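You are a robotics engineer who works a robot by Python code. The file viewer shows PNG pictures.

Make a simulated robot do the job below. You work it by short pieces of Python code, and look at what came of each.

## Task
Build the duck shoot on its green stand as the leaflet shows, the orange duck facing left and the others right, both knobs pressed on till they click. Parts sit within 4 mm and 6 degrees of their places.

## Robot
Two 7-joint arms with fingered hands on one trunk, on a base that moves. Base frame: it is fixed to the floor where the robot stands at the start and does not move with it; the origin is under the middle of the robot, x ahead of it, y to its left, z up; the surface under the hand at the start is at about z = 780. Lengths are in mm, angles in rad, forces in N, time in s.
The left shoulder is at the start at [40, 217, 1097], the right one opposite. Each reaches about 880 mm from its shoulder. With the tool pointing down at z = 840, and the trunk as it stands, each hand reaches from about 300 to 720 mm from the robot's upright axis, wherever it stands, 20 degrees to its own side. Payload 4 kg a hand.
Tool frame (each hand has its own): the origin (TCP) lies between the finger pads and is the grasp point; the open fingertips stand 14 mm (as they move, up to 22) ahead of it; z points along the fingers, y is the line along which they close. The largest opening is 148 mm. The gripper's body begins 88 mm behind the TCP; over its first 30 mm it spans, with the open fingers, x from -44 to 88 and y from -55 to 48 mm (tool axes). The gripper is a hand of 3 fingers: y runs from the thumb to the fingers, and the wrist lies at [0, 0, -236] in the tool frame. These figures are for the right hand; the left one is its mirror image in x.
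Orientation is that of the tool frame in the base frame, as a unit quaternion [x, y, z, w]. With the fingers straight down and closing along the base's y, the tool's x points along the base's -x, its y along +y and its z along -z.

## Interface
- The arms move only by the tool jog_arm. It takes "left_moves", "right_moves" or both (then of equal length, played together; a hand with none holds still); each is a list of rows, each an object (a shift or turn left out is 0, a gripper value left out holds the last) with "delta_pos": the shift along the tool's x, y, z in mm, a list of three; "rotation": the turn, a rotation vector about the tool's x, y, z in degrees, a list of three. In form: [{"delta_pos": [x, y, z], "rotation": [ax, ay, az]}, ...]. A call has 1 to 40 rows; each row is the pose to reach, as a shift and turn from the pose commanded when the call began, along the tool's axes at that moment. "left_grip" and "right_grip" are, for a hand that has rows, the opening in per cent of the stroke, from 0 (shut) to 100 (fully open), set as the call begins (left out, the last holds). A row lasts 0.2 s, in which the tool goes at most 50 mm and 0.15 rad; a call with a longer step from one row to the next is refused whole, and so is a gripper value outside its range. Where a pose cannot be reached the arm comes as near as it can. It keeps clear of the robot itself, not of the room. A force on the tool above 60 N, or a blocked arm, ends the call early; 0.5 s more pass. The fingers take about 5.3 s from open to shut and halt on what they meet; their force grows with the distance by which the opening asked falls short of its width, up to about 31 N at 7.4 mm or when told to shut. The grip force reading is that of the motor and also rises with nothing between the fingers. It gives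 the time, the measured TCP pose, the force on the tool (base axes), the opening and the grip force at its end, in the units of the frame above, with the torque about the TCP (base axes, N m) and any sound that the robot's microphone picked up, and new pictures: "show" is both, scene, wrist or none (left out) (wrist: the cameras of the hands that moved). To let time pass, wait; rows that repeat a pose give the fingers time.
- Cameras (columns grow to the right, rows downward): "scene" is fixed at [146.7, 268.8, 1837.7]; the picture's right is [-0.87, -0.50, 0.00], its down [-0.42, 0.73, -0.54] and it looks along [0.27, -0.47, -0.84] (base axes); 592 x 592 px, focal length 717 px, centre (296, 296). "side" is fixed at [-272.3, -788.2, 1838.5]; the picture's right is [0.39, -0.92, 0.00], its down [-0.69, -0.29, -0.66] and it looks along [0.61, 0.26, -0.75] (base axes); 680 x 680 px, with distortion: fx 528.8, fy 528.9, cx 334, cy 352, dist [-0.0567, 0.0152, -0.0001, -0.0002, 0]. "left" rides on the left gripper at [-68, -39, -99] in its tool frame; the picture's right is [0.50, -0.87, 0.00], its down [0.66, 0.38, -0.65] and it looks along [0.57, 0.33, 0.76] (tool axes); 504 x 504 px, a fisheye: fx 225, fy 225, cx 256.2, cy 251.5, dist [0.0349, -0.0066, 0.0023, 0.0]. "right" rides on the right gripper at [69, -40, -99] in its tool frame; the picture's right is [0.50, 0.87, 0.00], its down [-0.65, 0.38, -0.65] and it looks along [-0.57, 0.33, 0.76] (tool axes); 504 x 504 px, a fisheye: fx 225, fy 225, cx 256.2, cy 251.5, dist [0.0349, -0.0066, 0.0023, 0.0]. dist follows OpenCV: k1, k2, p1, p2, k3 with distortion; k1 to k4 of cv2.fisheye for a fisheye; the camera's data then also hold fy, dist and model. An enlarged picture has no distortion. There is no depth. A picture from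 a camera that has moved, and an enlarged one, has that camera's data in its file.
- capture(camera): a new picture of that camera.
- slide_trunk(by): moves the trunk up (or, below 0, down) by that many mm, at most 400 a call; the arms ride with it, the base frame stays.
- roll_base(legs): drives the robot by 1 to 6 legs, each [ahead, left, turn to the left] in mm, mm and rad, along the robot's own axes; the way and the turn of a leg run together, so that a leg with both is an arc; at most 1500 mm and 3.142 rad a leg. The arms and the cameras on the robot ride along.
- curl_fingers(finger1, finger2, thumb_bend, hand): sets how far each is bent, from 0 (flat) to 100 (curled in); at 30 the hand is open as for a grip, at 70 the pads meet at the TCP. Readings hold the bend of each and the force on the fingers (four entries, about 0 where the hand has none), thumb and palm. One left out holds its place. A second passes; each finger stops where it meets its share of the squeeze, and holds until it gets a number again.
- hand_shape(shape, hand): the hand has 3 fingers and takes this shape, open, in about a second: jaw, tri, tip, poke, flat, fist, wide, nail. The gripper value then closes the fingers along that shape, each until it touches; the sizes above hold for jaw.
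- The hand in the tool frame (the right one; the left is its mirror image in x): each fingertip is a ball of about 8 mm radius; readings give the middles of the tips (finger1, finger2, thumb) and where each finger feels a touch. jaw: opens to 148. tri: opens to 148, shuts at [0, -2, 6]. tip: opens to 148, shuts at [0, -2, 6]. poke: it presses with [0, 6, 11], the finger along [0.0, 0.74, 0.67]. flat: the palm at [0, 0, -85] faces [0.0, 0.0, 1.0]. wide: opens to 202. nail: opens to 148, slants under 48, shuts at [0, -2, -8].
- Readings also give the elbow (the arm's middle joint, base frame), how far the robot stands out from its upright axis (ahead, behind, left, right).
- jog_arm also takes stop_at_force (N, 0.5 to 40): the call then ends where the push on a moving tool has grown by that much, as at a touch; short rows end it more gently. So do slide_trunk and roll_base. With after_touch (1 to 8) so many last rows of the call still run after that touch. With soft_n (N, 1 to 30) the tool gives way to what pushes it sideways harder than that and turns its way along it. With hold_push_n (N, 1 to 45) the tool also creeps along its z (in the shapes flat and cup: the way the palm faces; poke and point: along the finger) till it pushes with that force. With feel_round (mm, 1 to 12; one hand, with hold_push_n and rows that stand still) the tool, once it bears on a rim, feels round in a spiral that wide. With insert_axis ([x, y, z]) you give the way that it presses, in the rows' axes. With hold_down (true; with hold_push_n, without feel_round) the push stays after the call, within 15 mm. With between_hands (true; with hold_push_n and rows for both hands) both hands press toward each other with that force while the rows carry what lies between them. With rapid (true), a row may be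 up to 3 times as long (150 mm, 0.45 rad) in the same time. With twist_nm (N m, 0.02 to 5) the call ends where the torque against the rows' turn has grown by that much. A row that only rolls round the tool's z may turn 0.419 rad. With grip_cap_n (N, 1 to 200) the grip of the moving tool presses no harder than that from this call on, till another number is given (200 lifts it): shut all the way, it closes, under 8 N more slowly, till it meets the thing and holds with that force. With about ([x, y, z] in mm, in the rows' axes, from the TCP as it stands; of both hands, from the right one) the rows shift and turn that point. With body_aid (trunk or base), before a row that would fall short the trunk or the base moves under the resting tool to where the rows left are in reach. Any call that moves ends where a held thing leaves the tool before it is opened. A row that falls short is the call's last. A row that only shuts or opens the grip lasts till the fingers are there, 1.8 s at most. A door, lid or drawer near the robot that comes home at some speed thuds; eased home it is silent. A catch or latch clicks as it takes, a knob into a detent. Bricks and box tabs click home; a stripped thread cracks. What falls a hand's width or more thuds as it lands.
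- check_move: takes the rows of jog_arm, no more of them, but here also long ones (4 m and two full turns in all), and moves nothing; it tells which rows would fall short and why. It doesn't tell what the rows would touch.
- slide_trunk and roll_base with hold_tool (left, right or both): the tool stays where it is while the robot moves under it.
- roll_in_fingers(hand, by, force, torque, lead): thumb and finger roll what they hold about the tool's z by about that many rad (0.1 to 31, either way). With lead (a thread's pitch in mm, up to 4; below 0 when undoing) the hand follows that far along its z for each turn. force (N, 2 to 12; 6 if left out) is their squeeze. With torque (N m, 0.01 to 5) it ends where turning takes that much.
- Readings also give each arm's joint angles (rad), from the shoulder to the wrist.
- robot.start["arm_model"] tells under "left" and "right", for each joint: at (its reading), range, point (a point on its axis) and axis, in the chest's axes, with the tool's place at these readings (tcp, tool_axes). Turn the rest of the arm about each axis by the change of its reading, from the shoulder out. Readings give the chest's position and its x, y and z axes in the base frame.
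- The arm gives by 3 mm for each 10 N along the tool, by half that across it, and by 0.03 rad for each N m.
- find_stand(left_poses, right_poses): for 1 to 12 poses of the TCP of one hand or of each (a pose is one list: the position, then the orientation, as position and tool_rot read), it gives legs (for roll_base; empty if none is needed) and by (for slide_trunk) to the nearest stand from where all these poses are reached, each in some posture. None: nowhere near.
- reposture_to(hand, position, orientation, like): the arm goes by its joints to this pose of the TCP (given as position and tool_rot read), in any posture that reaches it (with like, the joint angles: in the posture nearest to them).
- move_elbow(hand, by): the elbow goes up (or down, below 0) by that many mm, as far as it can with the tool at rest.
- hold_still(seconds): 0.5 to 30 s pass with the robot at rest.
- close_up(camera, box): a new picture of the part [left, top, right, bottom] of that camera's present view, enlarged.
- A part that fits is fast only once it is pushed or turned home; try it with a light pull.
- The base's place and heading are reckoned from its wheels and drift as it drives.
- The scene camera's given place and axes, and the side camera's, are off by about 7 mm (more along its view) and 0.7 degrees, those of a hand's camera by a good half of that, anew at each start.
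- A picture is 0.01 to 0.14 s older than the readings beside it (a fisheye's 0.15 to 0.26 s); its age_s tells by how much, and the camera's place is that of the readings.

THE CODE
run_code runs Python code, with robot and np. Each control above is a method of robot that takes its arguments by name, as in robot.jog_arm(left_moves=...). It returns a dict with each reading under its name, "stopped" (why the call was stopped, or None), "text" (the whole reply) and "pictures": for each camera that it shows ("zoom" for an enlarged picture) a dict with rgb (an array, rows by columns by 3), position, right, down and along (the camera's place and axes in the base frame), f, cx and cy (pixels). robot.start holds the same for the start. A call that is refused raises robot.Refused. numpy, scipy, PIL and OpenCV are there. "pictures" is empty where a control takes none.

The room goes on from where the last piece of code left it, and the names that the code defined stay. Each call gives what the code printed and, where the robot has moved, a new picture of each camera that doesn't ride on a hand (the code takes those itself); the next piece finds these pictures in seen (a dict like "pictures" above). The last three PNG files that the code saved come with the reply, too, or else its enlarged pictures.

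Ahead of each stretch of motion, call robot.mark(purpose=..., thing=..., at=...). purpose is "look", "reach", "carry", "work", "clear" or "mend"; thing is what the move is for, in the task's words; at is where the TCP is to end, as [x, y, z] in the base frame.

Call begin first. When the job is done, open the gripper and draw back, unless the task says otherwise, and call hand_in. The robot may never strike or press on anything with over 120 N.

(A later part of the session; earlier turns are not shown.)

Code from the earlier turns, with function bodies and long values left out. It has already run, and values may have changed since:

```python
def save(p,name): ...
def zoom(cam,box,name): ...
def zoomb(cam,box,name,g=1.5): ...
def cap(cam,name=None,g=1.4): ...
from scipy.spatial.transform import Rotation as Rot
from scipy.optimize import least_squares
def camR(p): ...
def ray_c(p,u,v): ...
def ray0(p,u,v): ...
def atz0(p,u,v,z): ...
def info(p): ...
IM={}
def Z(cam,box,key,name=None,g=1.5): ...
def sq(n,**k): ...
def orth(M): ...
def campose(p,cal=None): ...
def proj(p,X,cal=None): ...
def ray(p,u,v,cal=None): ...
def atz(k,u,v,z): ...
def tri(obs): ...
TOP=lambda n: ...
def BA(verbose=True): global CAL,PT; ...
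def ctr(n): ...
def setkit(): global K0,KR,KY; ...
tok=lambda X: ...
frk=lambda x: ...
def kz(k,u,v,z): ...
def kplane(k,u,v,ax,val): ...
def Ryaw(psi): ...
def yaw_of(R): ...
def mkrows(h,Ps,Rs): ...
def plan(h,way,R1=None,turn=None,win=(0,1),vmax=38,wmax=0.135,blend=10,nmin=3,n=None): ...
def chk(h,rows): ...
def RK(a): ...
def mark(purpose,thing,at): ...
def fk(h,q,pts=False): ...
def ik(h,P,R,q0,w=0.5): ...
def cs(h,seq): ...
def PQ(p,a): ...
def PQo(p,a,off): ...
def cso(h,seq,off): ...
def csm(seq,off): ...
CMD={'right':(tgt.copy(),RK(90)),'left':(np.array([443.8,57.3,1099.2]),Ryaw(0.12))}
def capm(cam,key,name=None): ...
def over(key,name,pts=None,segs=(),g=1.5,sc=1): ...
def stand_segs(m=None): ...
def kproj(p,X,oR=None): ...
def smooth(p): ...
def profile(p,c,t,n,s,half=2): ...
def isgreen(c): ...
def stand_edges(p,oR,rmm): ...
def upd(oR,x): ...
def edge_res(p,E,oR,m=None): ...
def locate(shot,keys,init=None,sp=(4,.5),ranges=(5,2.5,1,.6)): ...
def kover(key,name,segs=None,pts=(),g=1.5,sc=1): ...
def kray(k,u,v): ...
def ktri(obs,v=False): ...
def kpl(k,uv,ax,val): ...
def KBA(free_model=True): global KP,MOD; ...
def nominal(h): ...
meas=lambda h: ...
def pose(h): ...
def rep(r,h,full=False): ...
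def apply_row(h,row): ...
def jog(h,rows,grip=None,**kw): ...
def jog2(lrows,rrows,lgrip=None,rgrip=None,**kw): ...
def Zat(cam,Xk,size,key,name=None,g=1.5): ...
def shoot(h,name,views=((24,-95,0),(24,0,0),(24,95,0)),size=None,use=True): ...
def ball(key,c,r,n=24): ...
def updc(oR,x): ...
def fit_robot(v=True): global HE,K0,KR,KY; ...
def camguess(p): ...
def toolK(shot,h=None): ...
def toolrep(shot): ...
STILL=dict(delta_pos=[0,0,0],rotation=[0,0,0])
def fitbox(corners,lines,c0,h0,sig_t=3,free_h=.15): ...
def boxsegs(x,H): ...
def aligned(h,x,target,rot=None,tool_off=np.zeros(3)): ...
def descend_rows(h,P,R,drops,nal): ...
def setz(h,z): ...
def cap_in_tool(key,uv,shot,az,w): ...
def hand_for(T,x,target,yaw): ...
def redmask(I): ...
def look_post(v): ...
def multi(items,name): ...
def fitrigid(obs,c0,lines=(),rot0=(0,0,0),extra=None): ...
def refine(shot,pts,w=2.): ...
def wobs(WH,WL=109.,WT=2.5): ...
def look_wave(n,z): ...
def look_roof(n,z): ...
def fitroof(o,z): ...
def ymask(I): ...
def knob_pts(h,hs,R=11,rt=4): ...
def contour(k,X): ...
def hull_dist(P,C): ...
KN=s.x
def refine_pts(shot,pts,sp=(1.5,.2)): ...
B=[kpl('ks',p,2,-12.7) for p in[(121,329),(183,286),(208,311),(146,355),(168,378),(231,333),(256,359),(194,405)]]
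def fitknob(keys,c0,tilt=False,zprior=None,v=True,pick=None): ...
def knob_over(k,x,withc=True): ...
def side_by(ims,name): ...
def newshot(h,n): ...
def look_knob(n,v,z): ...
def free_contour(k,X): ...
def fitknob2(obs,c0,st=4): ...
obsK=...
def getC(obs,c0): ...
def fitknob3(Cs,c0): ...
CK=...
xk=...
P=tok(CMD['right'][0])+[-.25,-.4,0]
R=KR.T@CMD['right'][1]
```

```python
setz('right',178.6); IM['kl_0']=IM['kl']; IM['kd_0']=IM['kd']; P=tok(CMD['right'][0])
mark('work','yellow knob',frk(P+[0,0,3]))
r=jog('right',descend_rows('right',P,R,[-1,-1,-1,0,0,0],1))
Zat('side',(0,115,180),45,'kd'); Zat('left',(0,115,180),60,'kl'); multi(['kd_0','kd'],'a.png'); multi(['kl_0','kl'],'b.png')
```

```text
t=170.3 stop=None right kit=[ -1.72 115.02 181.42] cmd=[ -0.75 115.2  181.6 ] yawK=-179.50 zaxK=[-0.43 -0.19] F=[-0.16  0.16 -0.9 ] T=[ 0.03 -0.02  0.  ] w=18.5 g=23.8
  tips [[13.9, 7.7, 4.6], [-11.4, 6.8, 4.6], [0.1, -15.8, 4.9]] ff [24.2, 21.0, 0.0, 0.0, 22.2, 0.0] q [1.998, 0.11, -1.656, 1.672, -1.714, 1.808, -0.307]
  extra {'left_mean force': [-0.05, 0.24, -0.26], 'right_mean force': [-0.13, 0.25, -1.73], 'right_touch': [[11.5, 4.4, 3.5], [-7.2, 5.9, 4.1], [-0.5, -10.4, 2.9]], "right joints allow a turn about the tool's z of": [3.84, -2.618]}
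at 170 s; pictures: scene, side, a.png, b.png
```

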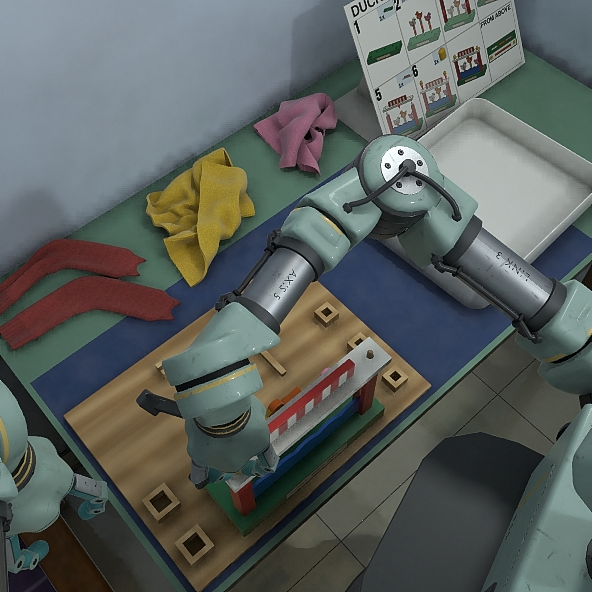

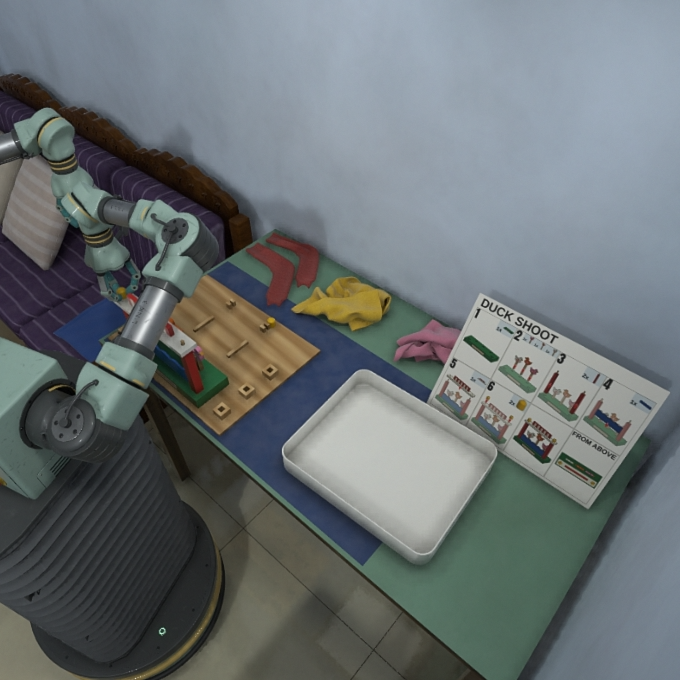

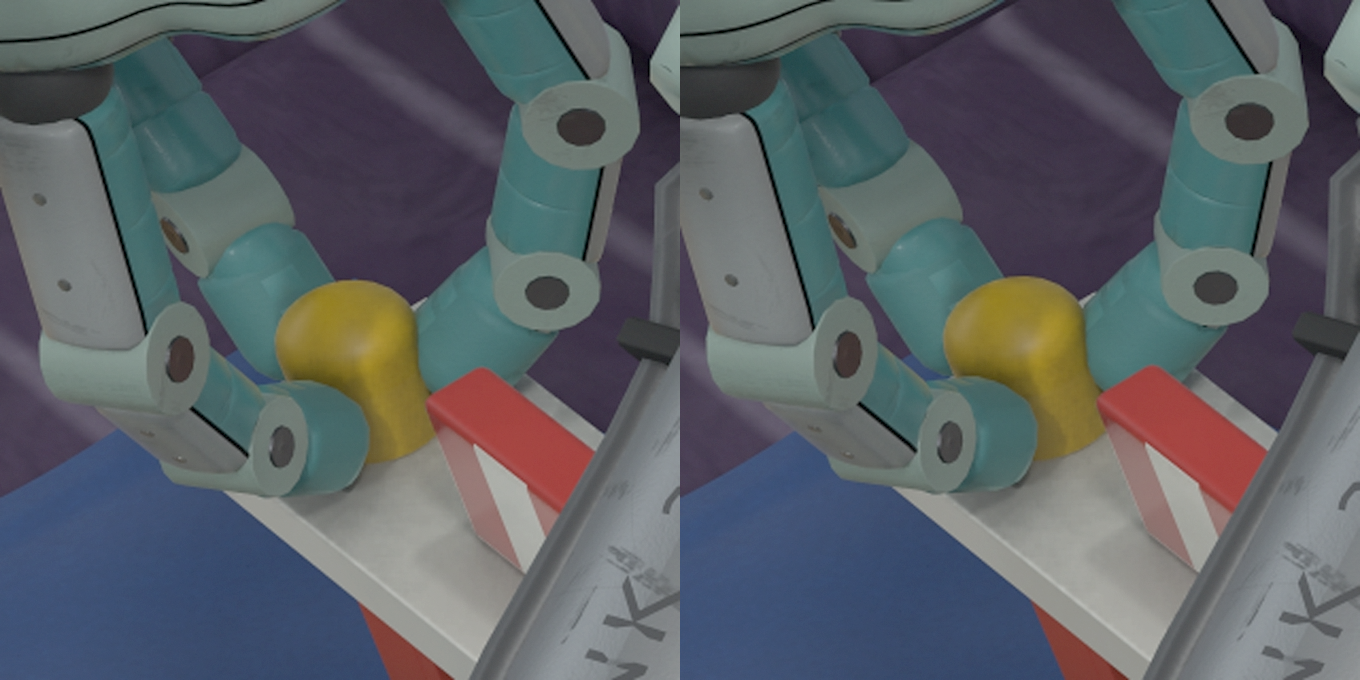

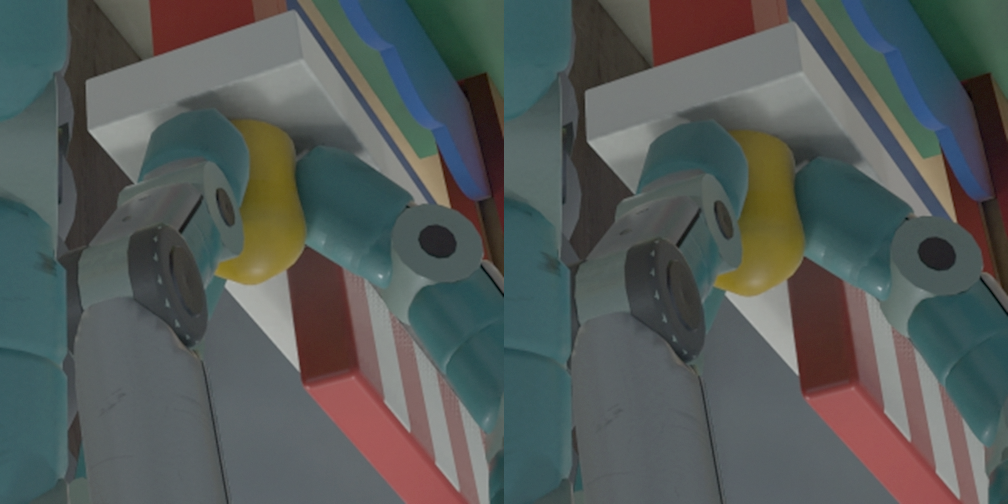

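```python
P=tok(CMD['right'][0]); mark('work','yellow knob',frk(P-[0,0,3]))
r=jog('right',descend_rows('right',P,R,[1.1]*11,1),stop_at_force=10)
if r['stopped']:
    setz('right',178.6); a=tok(CMD['right'][0])
    mark('clear','yellow knob',frk(a)); r=jog('right',[STILL],29)
    g=np.array([291.0,-71.6,-9.5])
    rows=plan('right',[frk(a+[0,0,52]),frk((140,25,210)),frk(g+[0,0,120]),frk(g+[0,0,34])],RK(206),win=(.15,.8),vmax=34,blend=12); tx=robot.check_move(right_moves=rows)['text']; print(len(rows),tx)
    if r['right_gripper_width']>36 and 'every row' in tx:
        mark('reach','yellow knob',frk(g)); jog('right',rows+[rows[-1]]*2)
        newshot('right','R26'); Zat('right',(275,-72,-15),100,'kr','a.png'); Zat('scene',(275,-72,0),80,'ks','b.png'); Zat('scene',(10,0,90),200,'a','c.png');
```

```text
t=172.7 stop=stopped in row 9 (right hand): the force on the tool changed by as much as was asked; the commanded pose now lies on the row's line, as far along as the tool got right kit=[ -1.92 114.64 179.12] cmd=[ -0.75 115.2  169.5 ] yawK=-179.86 zaxK=[-0.21 -0.15] F=[0.26 0.19 1.7 ] T=[ 0.01  0.   -0.02] w=18.5 g=23.5
  tips [[13.9, 7.7, 4.6], [-11.4, 6.8, 4.6], [0.1, -15.8, 4.9]] ff [24.4, 21.4, 0.1, 0.0, 22.3, 0.1] q [1.995, 0.112, -1.658, 1.676, -1.719, 1.803, -0.302]
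  extra {'right_touch': [[11.0, 4.5, 3.3], [-7.6, 6.0, 4.4], [0.9, -11.5, 2.5]], "right joints allow a turn about the tool's z of": [3.84, -2.618], 'stopped in row 9 (right hand)': "the force on the tool changed by as much as was asked; the commanded pose now lies on the row's line, as far along as the tool got"}
t=173.8 stop=None right kit=[ -0.91 116.43 178.92] cmd=[ -0.75 115.2  178.6 ] yawK=-179.86 zaxK=[-0.21 -0.15] F=[-0.64 -0.31 -0.4 ] T=[ 0.02 -0.    0.  ] w=44.4 g=0.2
  tips [[24.7, 13.9, 6.1], [-25.0, 13.9, 5.6], [-0.1, -29.0, 5.3]] ff [0.0, 0.1, 0.0, 0.0, 0.1, 0.0] q [1.993, 0.112, -1.658, 1.677, -1.719, 1.801, -0.3]
  extra {'left_mean force': [0.04, 0.0, 0.1], 'right_mean force': [0.32, -0.02, 1.22], "right joints allow a turn about the tool's z of": [3.84, -2.618]}
18 every row is in reach
right fingertips at the last pose, as now bent (base frame): [[623.0, -226.0, 837.0], [573.0, -233.0, 837.0], [591.0, -187.0, 838.0]]
t=178.6 stop=None right kit=[291.51 -70.37  23.22] cmd=[291.  -71.6  24.5] yawK=-154.22 zaxK=[-0.36 -0.02] F=[ 0.38 -0.2   0.3 ] T=[ 0.03  0.02 -0.02] w=45.5 g=0.2
  tips [[26.5, 13.2, 5.9], [-24.7, 15.2, 5.8], [0.0, -29.9, 5.3]] ff [0.0, 0.1, 0.0, 0.0, 0.0, 0.0] q [1.702, 0.389, -1.962, 0.979, -1.759, 1.63, -1.669]
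  extra {'left_mean force': [0.01, 0.19, 0.59], 'right_mean force': [0.14, -0.14, -0.1], "right joints allow a turn about the tool's z of": [4.712, -1.222]}
at 179 s; pictures: scene, side, a.png, b.png, c.png
```

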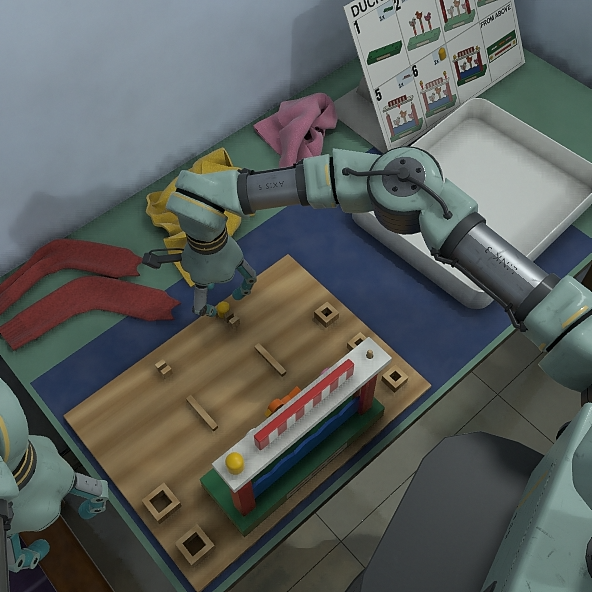

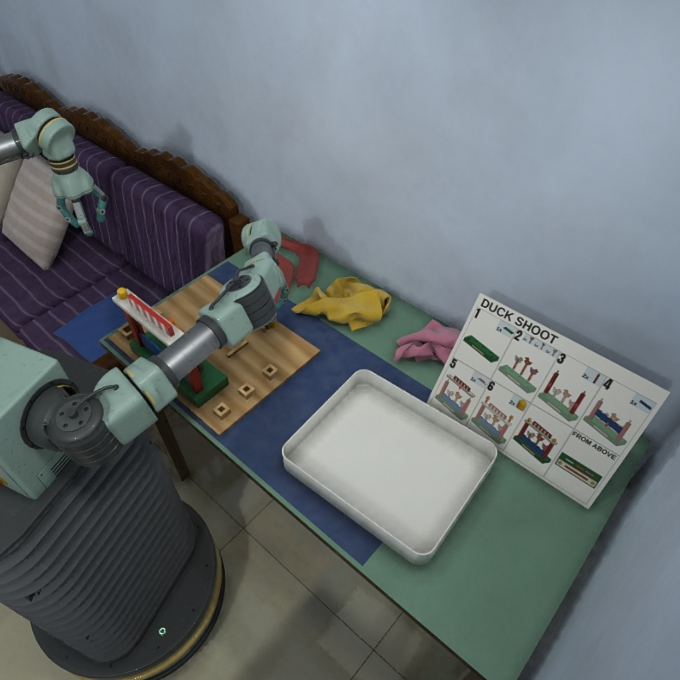

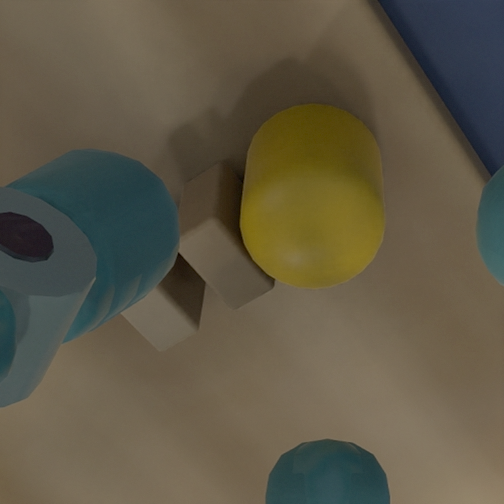

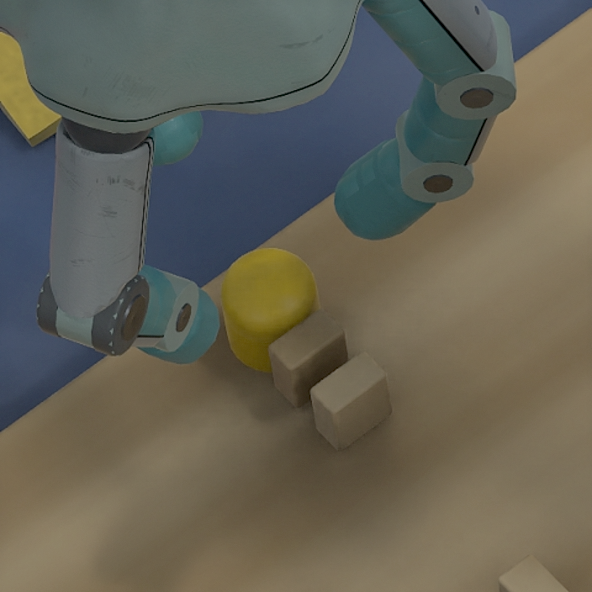

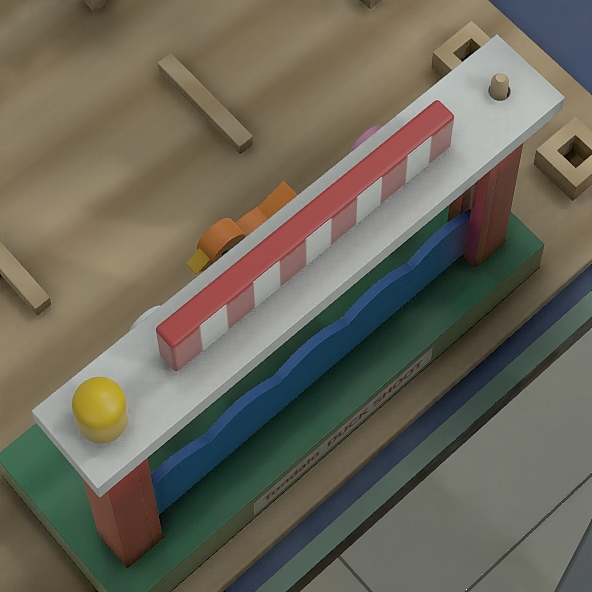

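```python
refine_pts('R26',[('kr',B[1],(275,287)),('kr',B[2],(237,310)),('kr',B[5],(200,330)),('kr',B[6],(161,352)),('kr',B[0],(209,219))],sp=(1,.15)); toolrep('R26')
k2=fitknob(['kr'],[287.3,-71.4,-30.4],zprior=.3)
off=(toolK('R26')[0]+tok(meas('right')[0]))/2-tok(CMD['right'][0]); print(off)
g=np.array([290.0,-71.4,-10.3])-off
mark('reach','yellow knob',frk(g)); r=jog('right',plan('right',[frk(g+[0,0,20]),frk(g)],RK(206),vmax=10,blend=4))
Z('right',[170,130,340,300],'kr','a.png')
if np.linalg.norm(r['right_ft_force'])<2.5 and max(r['right_finger forces'])<1:
    r=jog('right',[STILL],0,grip_cap_n=24)
    Z('right',[206,180,306,280],'kr','b.png'); Zat('scene',(280,-72,0),80,'ks','c.png');
```

```text
R26 [ 0.88 -1.16  0.01 -0.05  0.03  0.1 ] [-2.21  1.11 -3.75  0.69 -0.34  0.79  0.57 -0.36  5.87 -1.98]
R26 tool seen at [291.56 -70.08  24.12] minus cmd [ 0.56  1.52 -0.38] rot err [-0.12  0.44 -0.14] minus meas [0.05 0.29 0.9 ]
knob base [287.79 -70.73 -29.41  -0.    -0.  ] inl 0.98
[ 0.53  1.37 -0.83]
t=180.6 stop=None right kit=[287.91 -71.62 -10.78] cmd=[289.47 -72.77  -9.47] yawK=-154.22 zaxK=[-0.36 -0.02] F=[ 0.46 -0.8  -0.2 ] T=[ 0.03 -0.01 -0.03] w=45.5 g=0.1
  tips [[26.5, 13.2, 5.9], [-24.7, 15.2, 5.8], [0.0, -29.9, 5.3]] ff [0.0, 0.0, 0.0, 0.0, 0.0, 0.0] q [1.642, 0.394, -1.955, 0.981, -1.77, 1.567, -1.637]
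  extra {"right joints allow a turn about the tool's z of": [4.712, -1.222]}
t=182.7 stop=None right kit=[287.82 -71.65 -10.98] cmd=[289.47 -72.77  -9.47] yawK=-154.22 zaxK=[-0.36 -0.02] F=[ 0.25 -0.13  0.  ] T=[-0.03 -0.05  0.  ] w=19.6 g=24.2
  tips [[12.2, 7.5, 5.3], [-13.4, 8.7, 5.1], [0.6, -16.6, 5.2]] ff [21.6, 21.7, 0.0, 0.1, 23.2, 0.0] q [1.642, 0.394, -1.957, 0.981, -1.77, 1.567, -1.637]
  extra {'left_mean force': [-0.01, -0.04, -0.12], 'right_mean force': [0.05, -0.09, 0.04], 'right_touch': [[7.6, 4.9, 4.1], [-8.8, 4.7, 3.6], [0.1, -12.3, 5.1]], "right joints allow a turn about the tool's z of": [4.712, -1.222]}
at 183 s; pictures: scene, side, a.png, b.png, c.png
```

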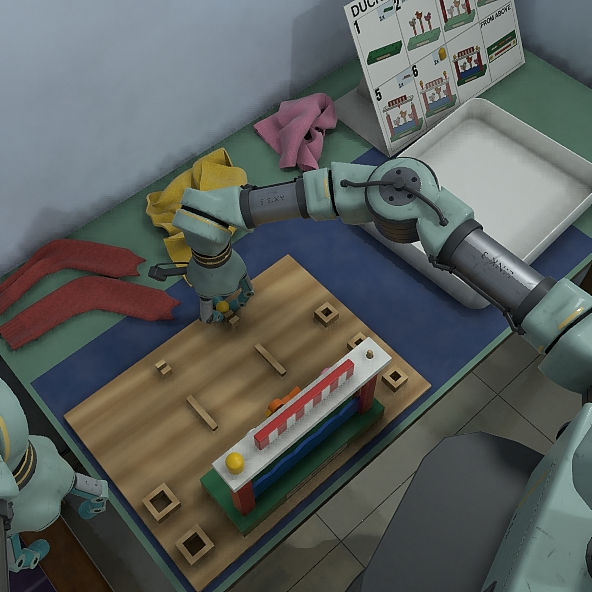

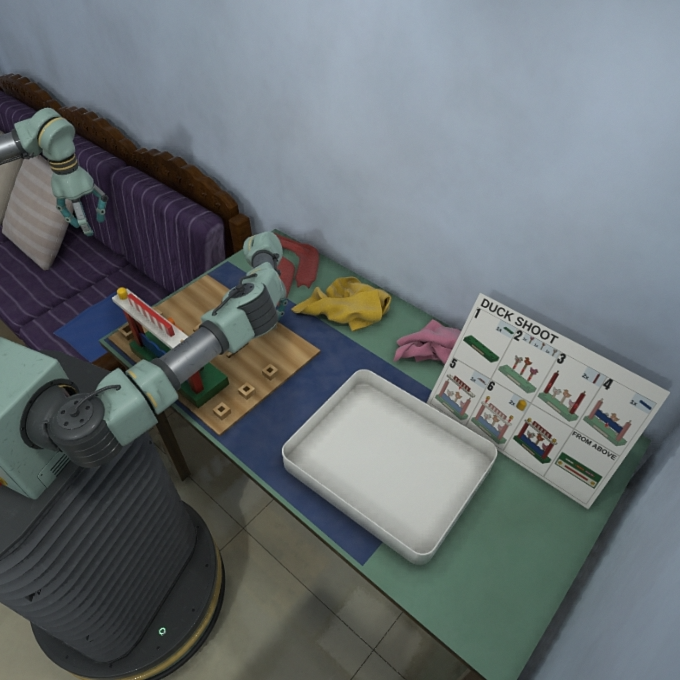

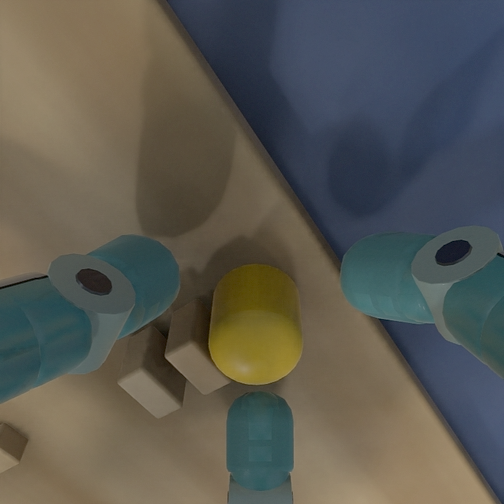

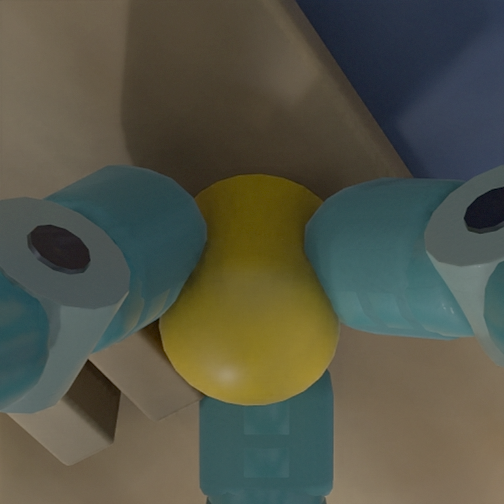

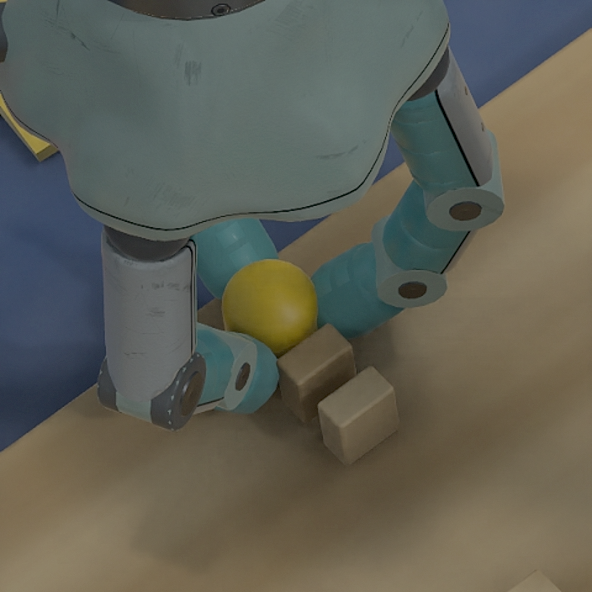

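```python
Zat('scene',(0,-110,165),50,'tipR_s')
a=tok(CMD['right'][0]); P=np.array([1.0,-115.0,199.5])
rows=plan('right',[frk(a+[4,0,70]),frk((140,-100,205)),frk(P+[10,0,24]),frk(P)],RK(240),win=(.2,.85),vmax=32,blend=14); tx=robot.check_move(right_moves=rows)['text']; print(len(rows),tx)
if 'every row' in tx:
    mark('carry','yellow knob',frk((0.3,-114,179))); jog('right',rows+[rows[-1]]*3)
    look_knob('27',-115,180); multi(['tipR_s'],'c.png')
```

```text
17 every row is in reach
right fingertips at the last pose, as now bent (base frame): [[321.0, -168.0, 1014.0], [302.0, -185.0, 1014.0], [295.0, -157.0, 1014.0]]
t=186.8 stop=None right kit=[   0.06 -114.11  200.62] cmd=[   1.  -115.   199.5] yawK=-119.91 zaxK=[-0.09 -0.07] F=[-0.61 -0.4  -0.8 ] T=[ 0.03 -0.01  0.  ] w=20.0 g=24.2
  tips [[11.6, 7.0, 4.8], [-13.4, 8.7, 5.1], [0.6, -16.6, 5.2]] ff [20.5, 21.4, 0.0, 0.0, 23.8, 0.0] q [2.194, 0.738, -1.754, 2.222, -1.628, 1.81, -1.459]
  extra {'left_mean force': [-0.15, 0.08, 0.26], 'right_mean force': [0.24, -0.09, -0.22], 'right_touch': [[8.1, 5.4, 4.2], [-8.9, 3.8, 4.1], [-0.4, -12.2, 5.0]], "right joints allow a turn about the tool's z of": [4.538, -1.396]}
L27 n 167 med px 0.17 dx [-1.44 -1.24  0.58  0.42 -0.01  0.  ] sd [0.55 0.19 0.54 0.08 0.05 0.05] o [ 94.59 370.84 355.39]
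at 187 s; pictures: scene, side, a.png, b.png, c.png
```

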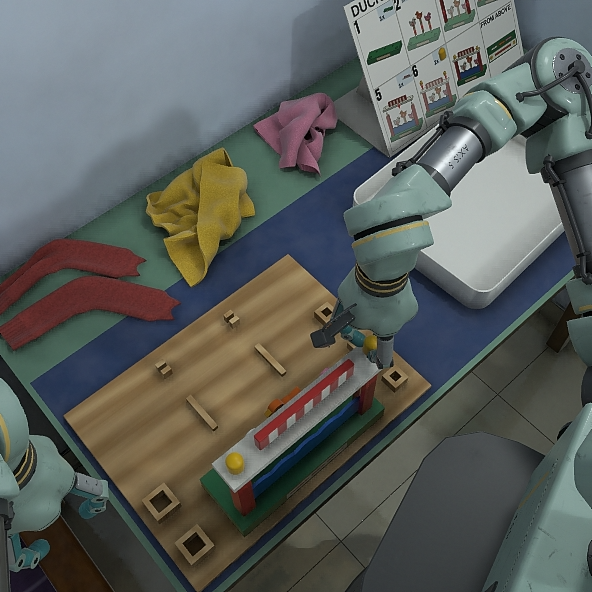

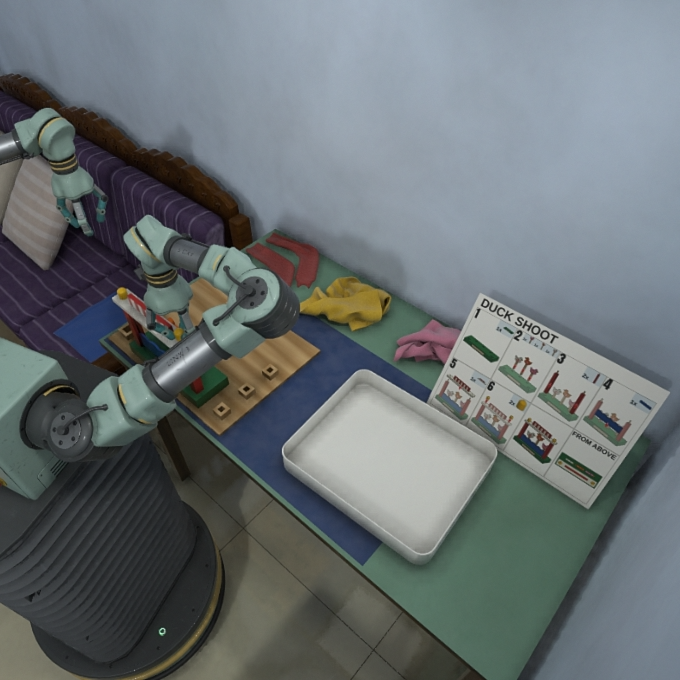

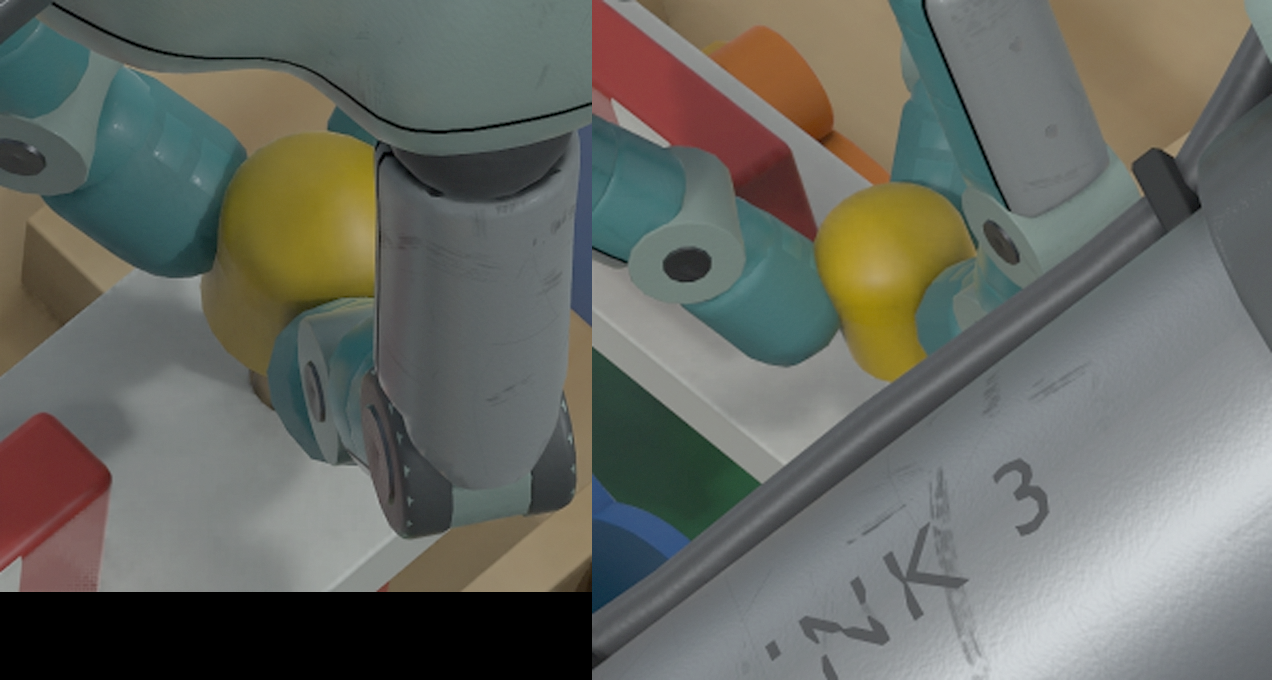

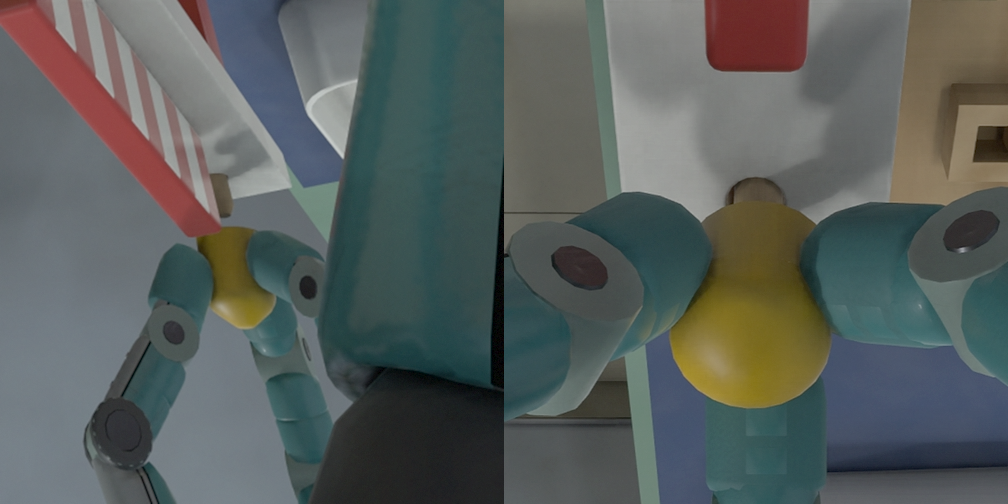

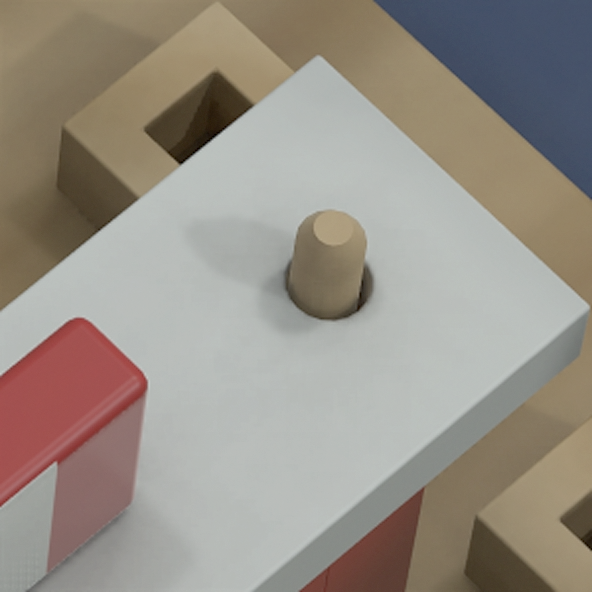

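```python
tipR=kpl('tipR_s',(333,228),2,174.5); hR=kpl('tipR_s',(330,282),2,162.6); print(tipR,hR)
refine_pts('R27',[('kr',hR,(252,201))],sp=(1,.1)); toolrep('R27')
CK=dict(ks=[(201,295),(208,327),(228,355),(262,374),(222,205),(238,170),(268,144),(318,132),(360,139)],kd=[(222,250),(229,220),(255,196),(300,182),(340,190),(370,213),(383,245),(256,348),(272,370),(295,380)],kr=[(202,216),(225,205),(251,202),(280,207),(305,222),(165,335),(173,370),(200,398),(247,408),(290,398),(318,372),(326,340)])
for keys in(('kd','ks'),('kd','kr','ks')): xk=fitknob3({k:CK[k] for k in keys},[0,-114,184])
side_by([knob_over(k,xk[:5],False) for k in('ks','kd','kr')],'a.png')
```

```text
[   0.04 -115.34  174.5 ] [  -0.67 -115.4   162.6 ]
R27 [-0.69 -0.26  0.16 -0.01 -0.02 -0.  ] [-0.26  0.11]
R27 tool seen at [   0.86 -114.37  200.69] minus cmd [-0.14  0.63  1.19] rot err [-0.15  0.19  0.26] minus meas [ 0.79 -0.27  0.07]
['kd', 'ks'] [  -0.23 -114.08  182.98    1.8    -4.45   22.91   16.91   10.94    5.5 ] rms 1.21
['kd', 'kr', 'ks'] [  -0.33 -114.02  183.03    2.34   -3.92   22.89   16.87   10.95    5.56] rms 1.19
at 187 s; pictures: a.png
```

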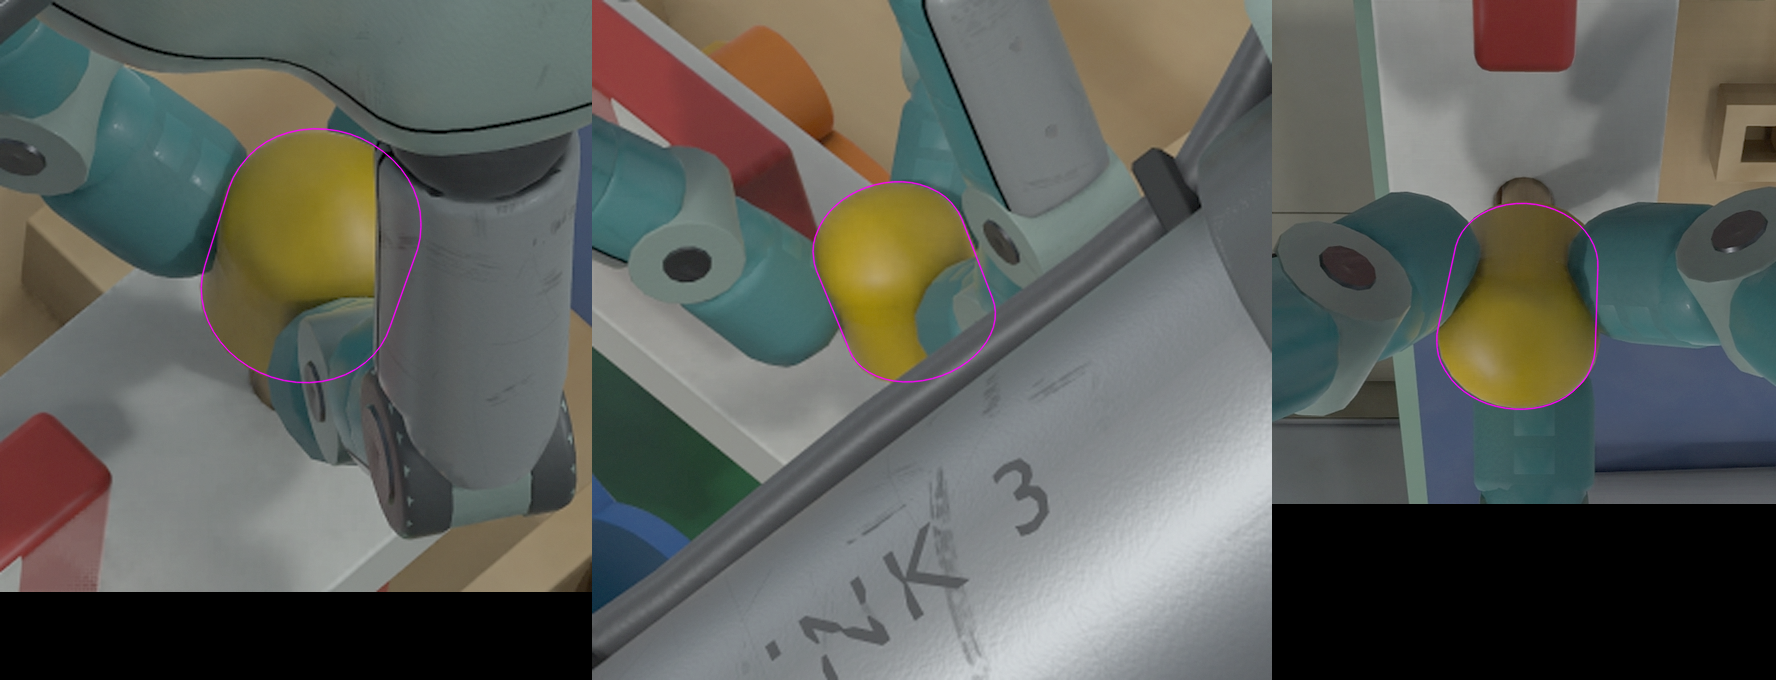

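```python
P,R=aligned('right',np.r_[xk[:3],1.5,-3.3,0],tipR); print(P)
mark('work','yellow knob',frk(P-[0,0,21]))
r=jog('right',descend_rows('right',P,R,[1,1.5,2,2]+[1.1]*20,3),stop_at_force=9)
Zat('scene',(0,-115,175),60,'ks_0','a.png'); Zat('left',(0,-115,175),50,'kl_0','b.png');
```

```text
[   2.32 -115.89  199.42]
t=191.6 stop=stopped in row 22 (right hand): the force on the tool changed by as much as was asked; the commanded pose now lies on the row's line, as far along as the tool got right kit=[   2.37 -116.1   179.32] cmd=[   2.32 -115.89  170.92] yawK=-119.83 zaxK=[-3.59 -1.57] F=[ 0.98 -0.11  1.7 ] T=[-0.   -0.03  0.01] w=20.6 g=24.0
  tips [[11.3, 7.0, 3.8], [-12.6, 7.2, 6.1], [0.6, -16.6, 5.2]] ff [19.7, 20.9, 0.1, 0.0, 24.3, 0.0] q [2.14, 0.733, -1.782, 2.199, -1.632, 1.805, -1.482]
  extra {'right_touch': [[8.8, 3.7, 3.0], [-8.4, 4.3, 4.1], [0.1, -12.9, 4.3]], "right joints allow a turn about the tool's z of": [4.538, -1.396], 'heard': 'snap', 'stopped in row 22 (right hand)': "the force on the tool changed by as much as was asked; the commanded pose now lies on the row's line, as far along as the tool got"}
at 192 s; pictures: scene, side, a.png, b.png
```

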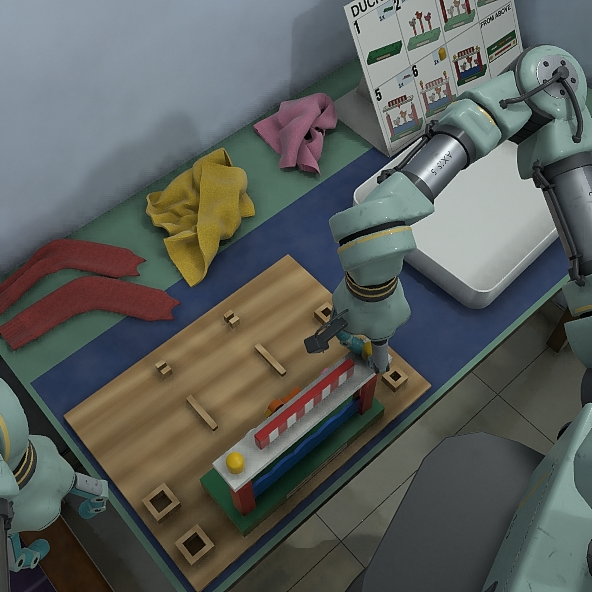

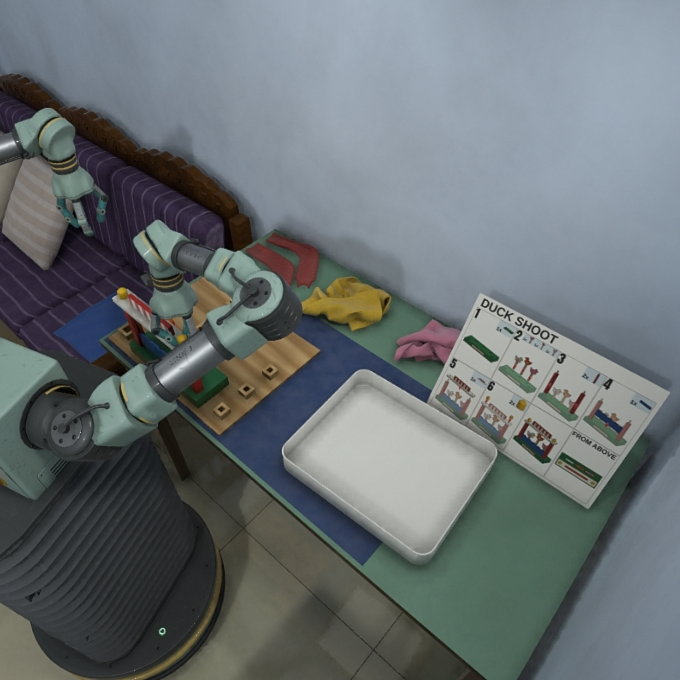

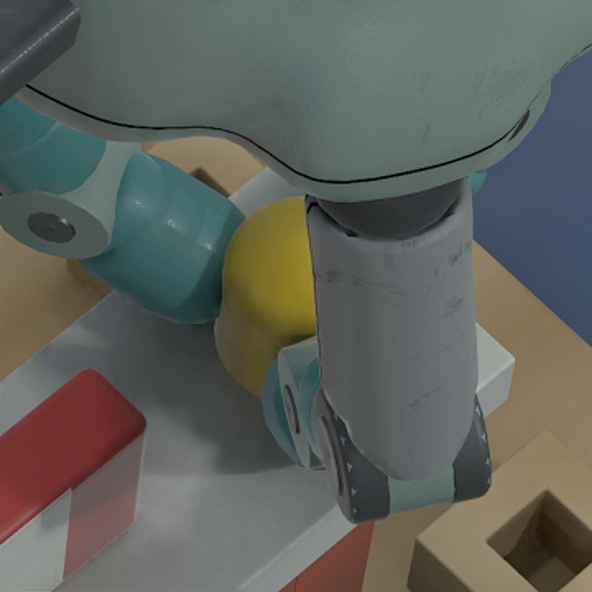

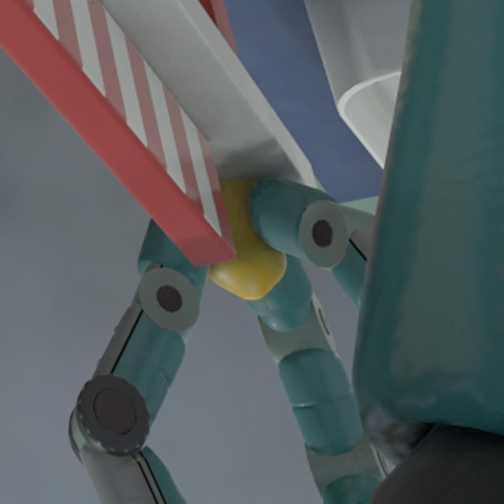

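```python
setz('right',178.6); P=tok(CMD['right'][0])
mark('work','yellow knob',frk(P+[0,0,2.5]))
r=jog('right',descend_rows('right',P,R,[-.9,-.9,-.7,0,0,0],1))
Zat('left',(0,-115,175),50,'kl'); multi(['kl_0','kl'],'b.png')
```

```text
t=193.0 stop=None right kit=[   0.37 -117.05  180.92] cmd=[   2.32 -115.89  181.1 ] yawK=-119.83 zaxK=[-3.5 -1.5] F=[ 0.41  0.03 -0.9 ] T=[-0.05 -0.08  0.  ] w=20.6 g=24.1
  tips [[11.9, 5.1, 3.9], [-12.6, 7.2, 6.1], [-0.4, -17.7, 4.7]] ff [19.2, 21.1, 0.0, 0.0, 24.4, 0.1] q [2.143, 0.733, -1.78, 2.203, -1.63, 1.808, -1.482]
  extra {'left_mean force': [-0.17, -0.39, 0.08], 'right_mean force': [0.31, -0.28, -1.54], 'right_touch': [[7.7, 4.4, 3.7], [-10.1, 4.1, 4.0], [0.0, -12.6, 3.2]], "right joints allow a turn about the tool's z of": [4.538, -1.396]}
at 193 s; pictures: scene, side, b.png
```

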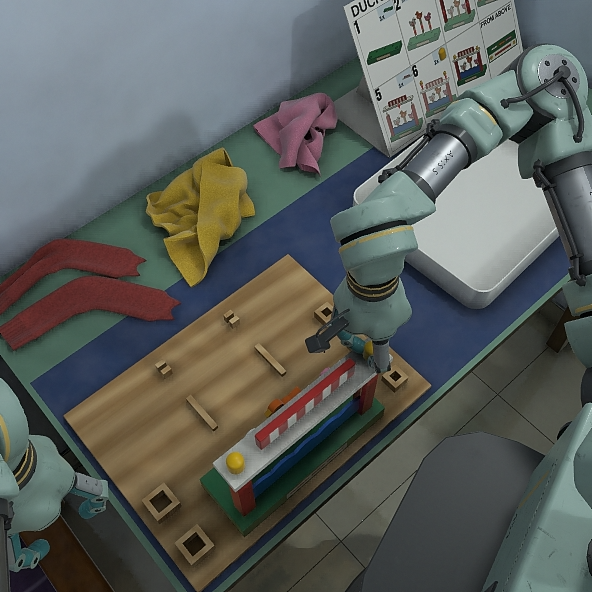

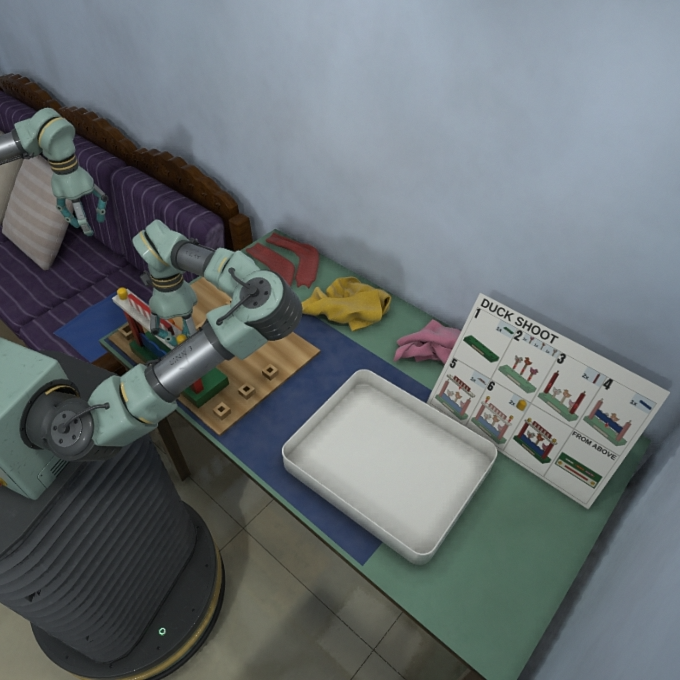

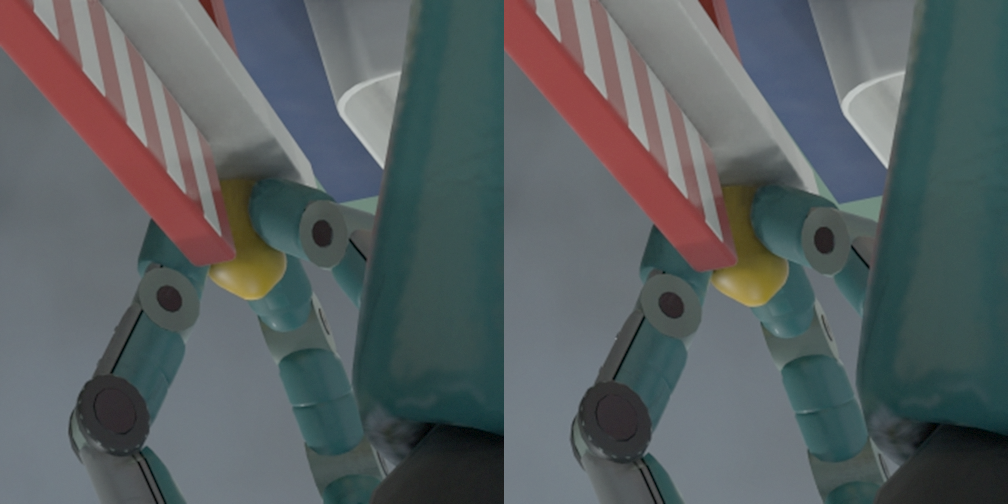

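```python
P=tok(CMD['right'][0]); mark('work','yellow knob',frk(P-[0,0,2.5]))
r=jog('right',descend_rows('right',P+[.4,.3,0],R,[1.1]*11,2),stop_at_force=10)
if r['stopped']:
    setz('right',178.6); a=tok(CMD['right'][0]); e=np.array([110,-320,280.])
    mark('clear','yellow knob',frk(e)); r=jog('right',[STILL],32)
    rows=plan('right',[frk(a+[2,1,70]),frk(e)],RK(240),win=(.25,1),vmax=32,blend=12); tx=robot.check_move(right_moves=rows)['text']; print(len(rows),tx)
    if r['right_gripper_width']>36 and 'every row' in tx:
        jog('right',rows)
        Zat('scene',(10,0,90),200,'a','a.png'); Zat('side',(10,0,80),140,'b','b.png'); shoot('left','L30',use=False); Zat('left',(20,20,80),130,'c','c.png');
```

```text
t=195.2 stop=stopped in row 8 (right hand): the force on the tool changed by as much as was asked; the commanded pose now lies on the row's line, as far along as the tool got right kit=[   3.57 -114.57  179.02] cmd=[   2.72 -115.59  169.  ] yawK=-119.83 zaxK=[-3.59 -1.57] F=[0.61 0.72 2.6 ] T=[-0.02 -0.03  0.01] w=21.0 g=24.1
  tips [[11.9, 5.1, 3.9], [-13.1, 6.5, 3.8], [0.5, -17.4, 5.6]] ff [19.7, 21.5, 0.0, 0.1, 25.0, 0.0] q [2.136, 0.731, -1.782, 2.197, -1.634, 1.806, -1.484]
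  extra {'right_touch': [[8.3, 4.1, 3.5], [-9.7, 4.1, 4.5], [0.4, -13.7, 3.9]], "right joints allow a turn about the tool's z of": [4.538, -1.396], 'stopped in row 8 (right hand)': "the force on the tool changed by as much as was asked; the commanded pose now lies on the row's line, as far along as the tool got"}
t=196.7 stop=None right kit=[   3.18 -114.69  179.22] cmd=[   2.72 -115.59  178.6 ] yawK=-119.98 zaxK=[-3.5 -1.5] F=[-0.27 -1.13  3.8 ] T=[ 0.05 -0.08 -0.01] w=47.9 g=0.0
  tips [[27.7, 15.5, 5.1], [-26.6, 15.2, 6.4], [-0.5, -31.7, 6.3]] ff [3.4, 0.0, 0.0, 0.0, 0.0, 0.0] q [2.138, 0.733, -1.782, 2.199, -1.634, 1.805, -1.484]
  extra {'left_mean force': [0.09, -0.17, 0.11], 'right_mean force': [-0.36, -0.36, 1.71], 'right_touch': [[29.4, 12.2, 14.0], None, None], "right joints allow a turn about the tool's z of": [4.538, -1.396]}
13 every row is in reach
right fingertips at the last pose, as now bent (base frame): [[381.0, -391.0, 1094.0], [340.0, -427.0, 1093.0], [328.0, -375.0, 1093.0]]
t=200.8 stop=None right kit=[ 111.51 -319.81  280.12] cmd=[ 110. -320.  280.] yawK=-119.81 zaxK=[-0.5  -0.11] F=[-0.36 -1.17  0.7 ] T=[0.01 0.   0.  ] w=47.4 g=0.0
  tips [[28.2, 15.4, 6.8], [-26.6, 15.2, 6.4], [-0.5, -31.7, 6.3]] ff [0.0, 0.1, 0.1, 0.1, 0.1, 0.1] q [2.578, 1.08, -2.149, 1.758, -1.932, 2.314, -2.559]
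  extra {"right joints allow a turn about the tool's z of": [5.76, -0.524]}
L30 n 180 med px 0.23 dx [ 1.07 -2.35  5.69  0.55 -0.5  -0.13] sd [0.55 0.19 0.53 0.07 0.05 0.05] o [ 98.09 369.94 359.7 ]
at 201 s; pictures: scene, side, a.png, b.png, c.png
```

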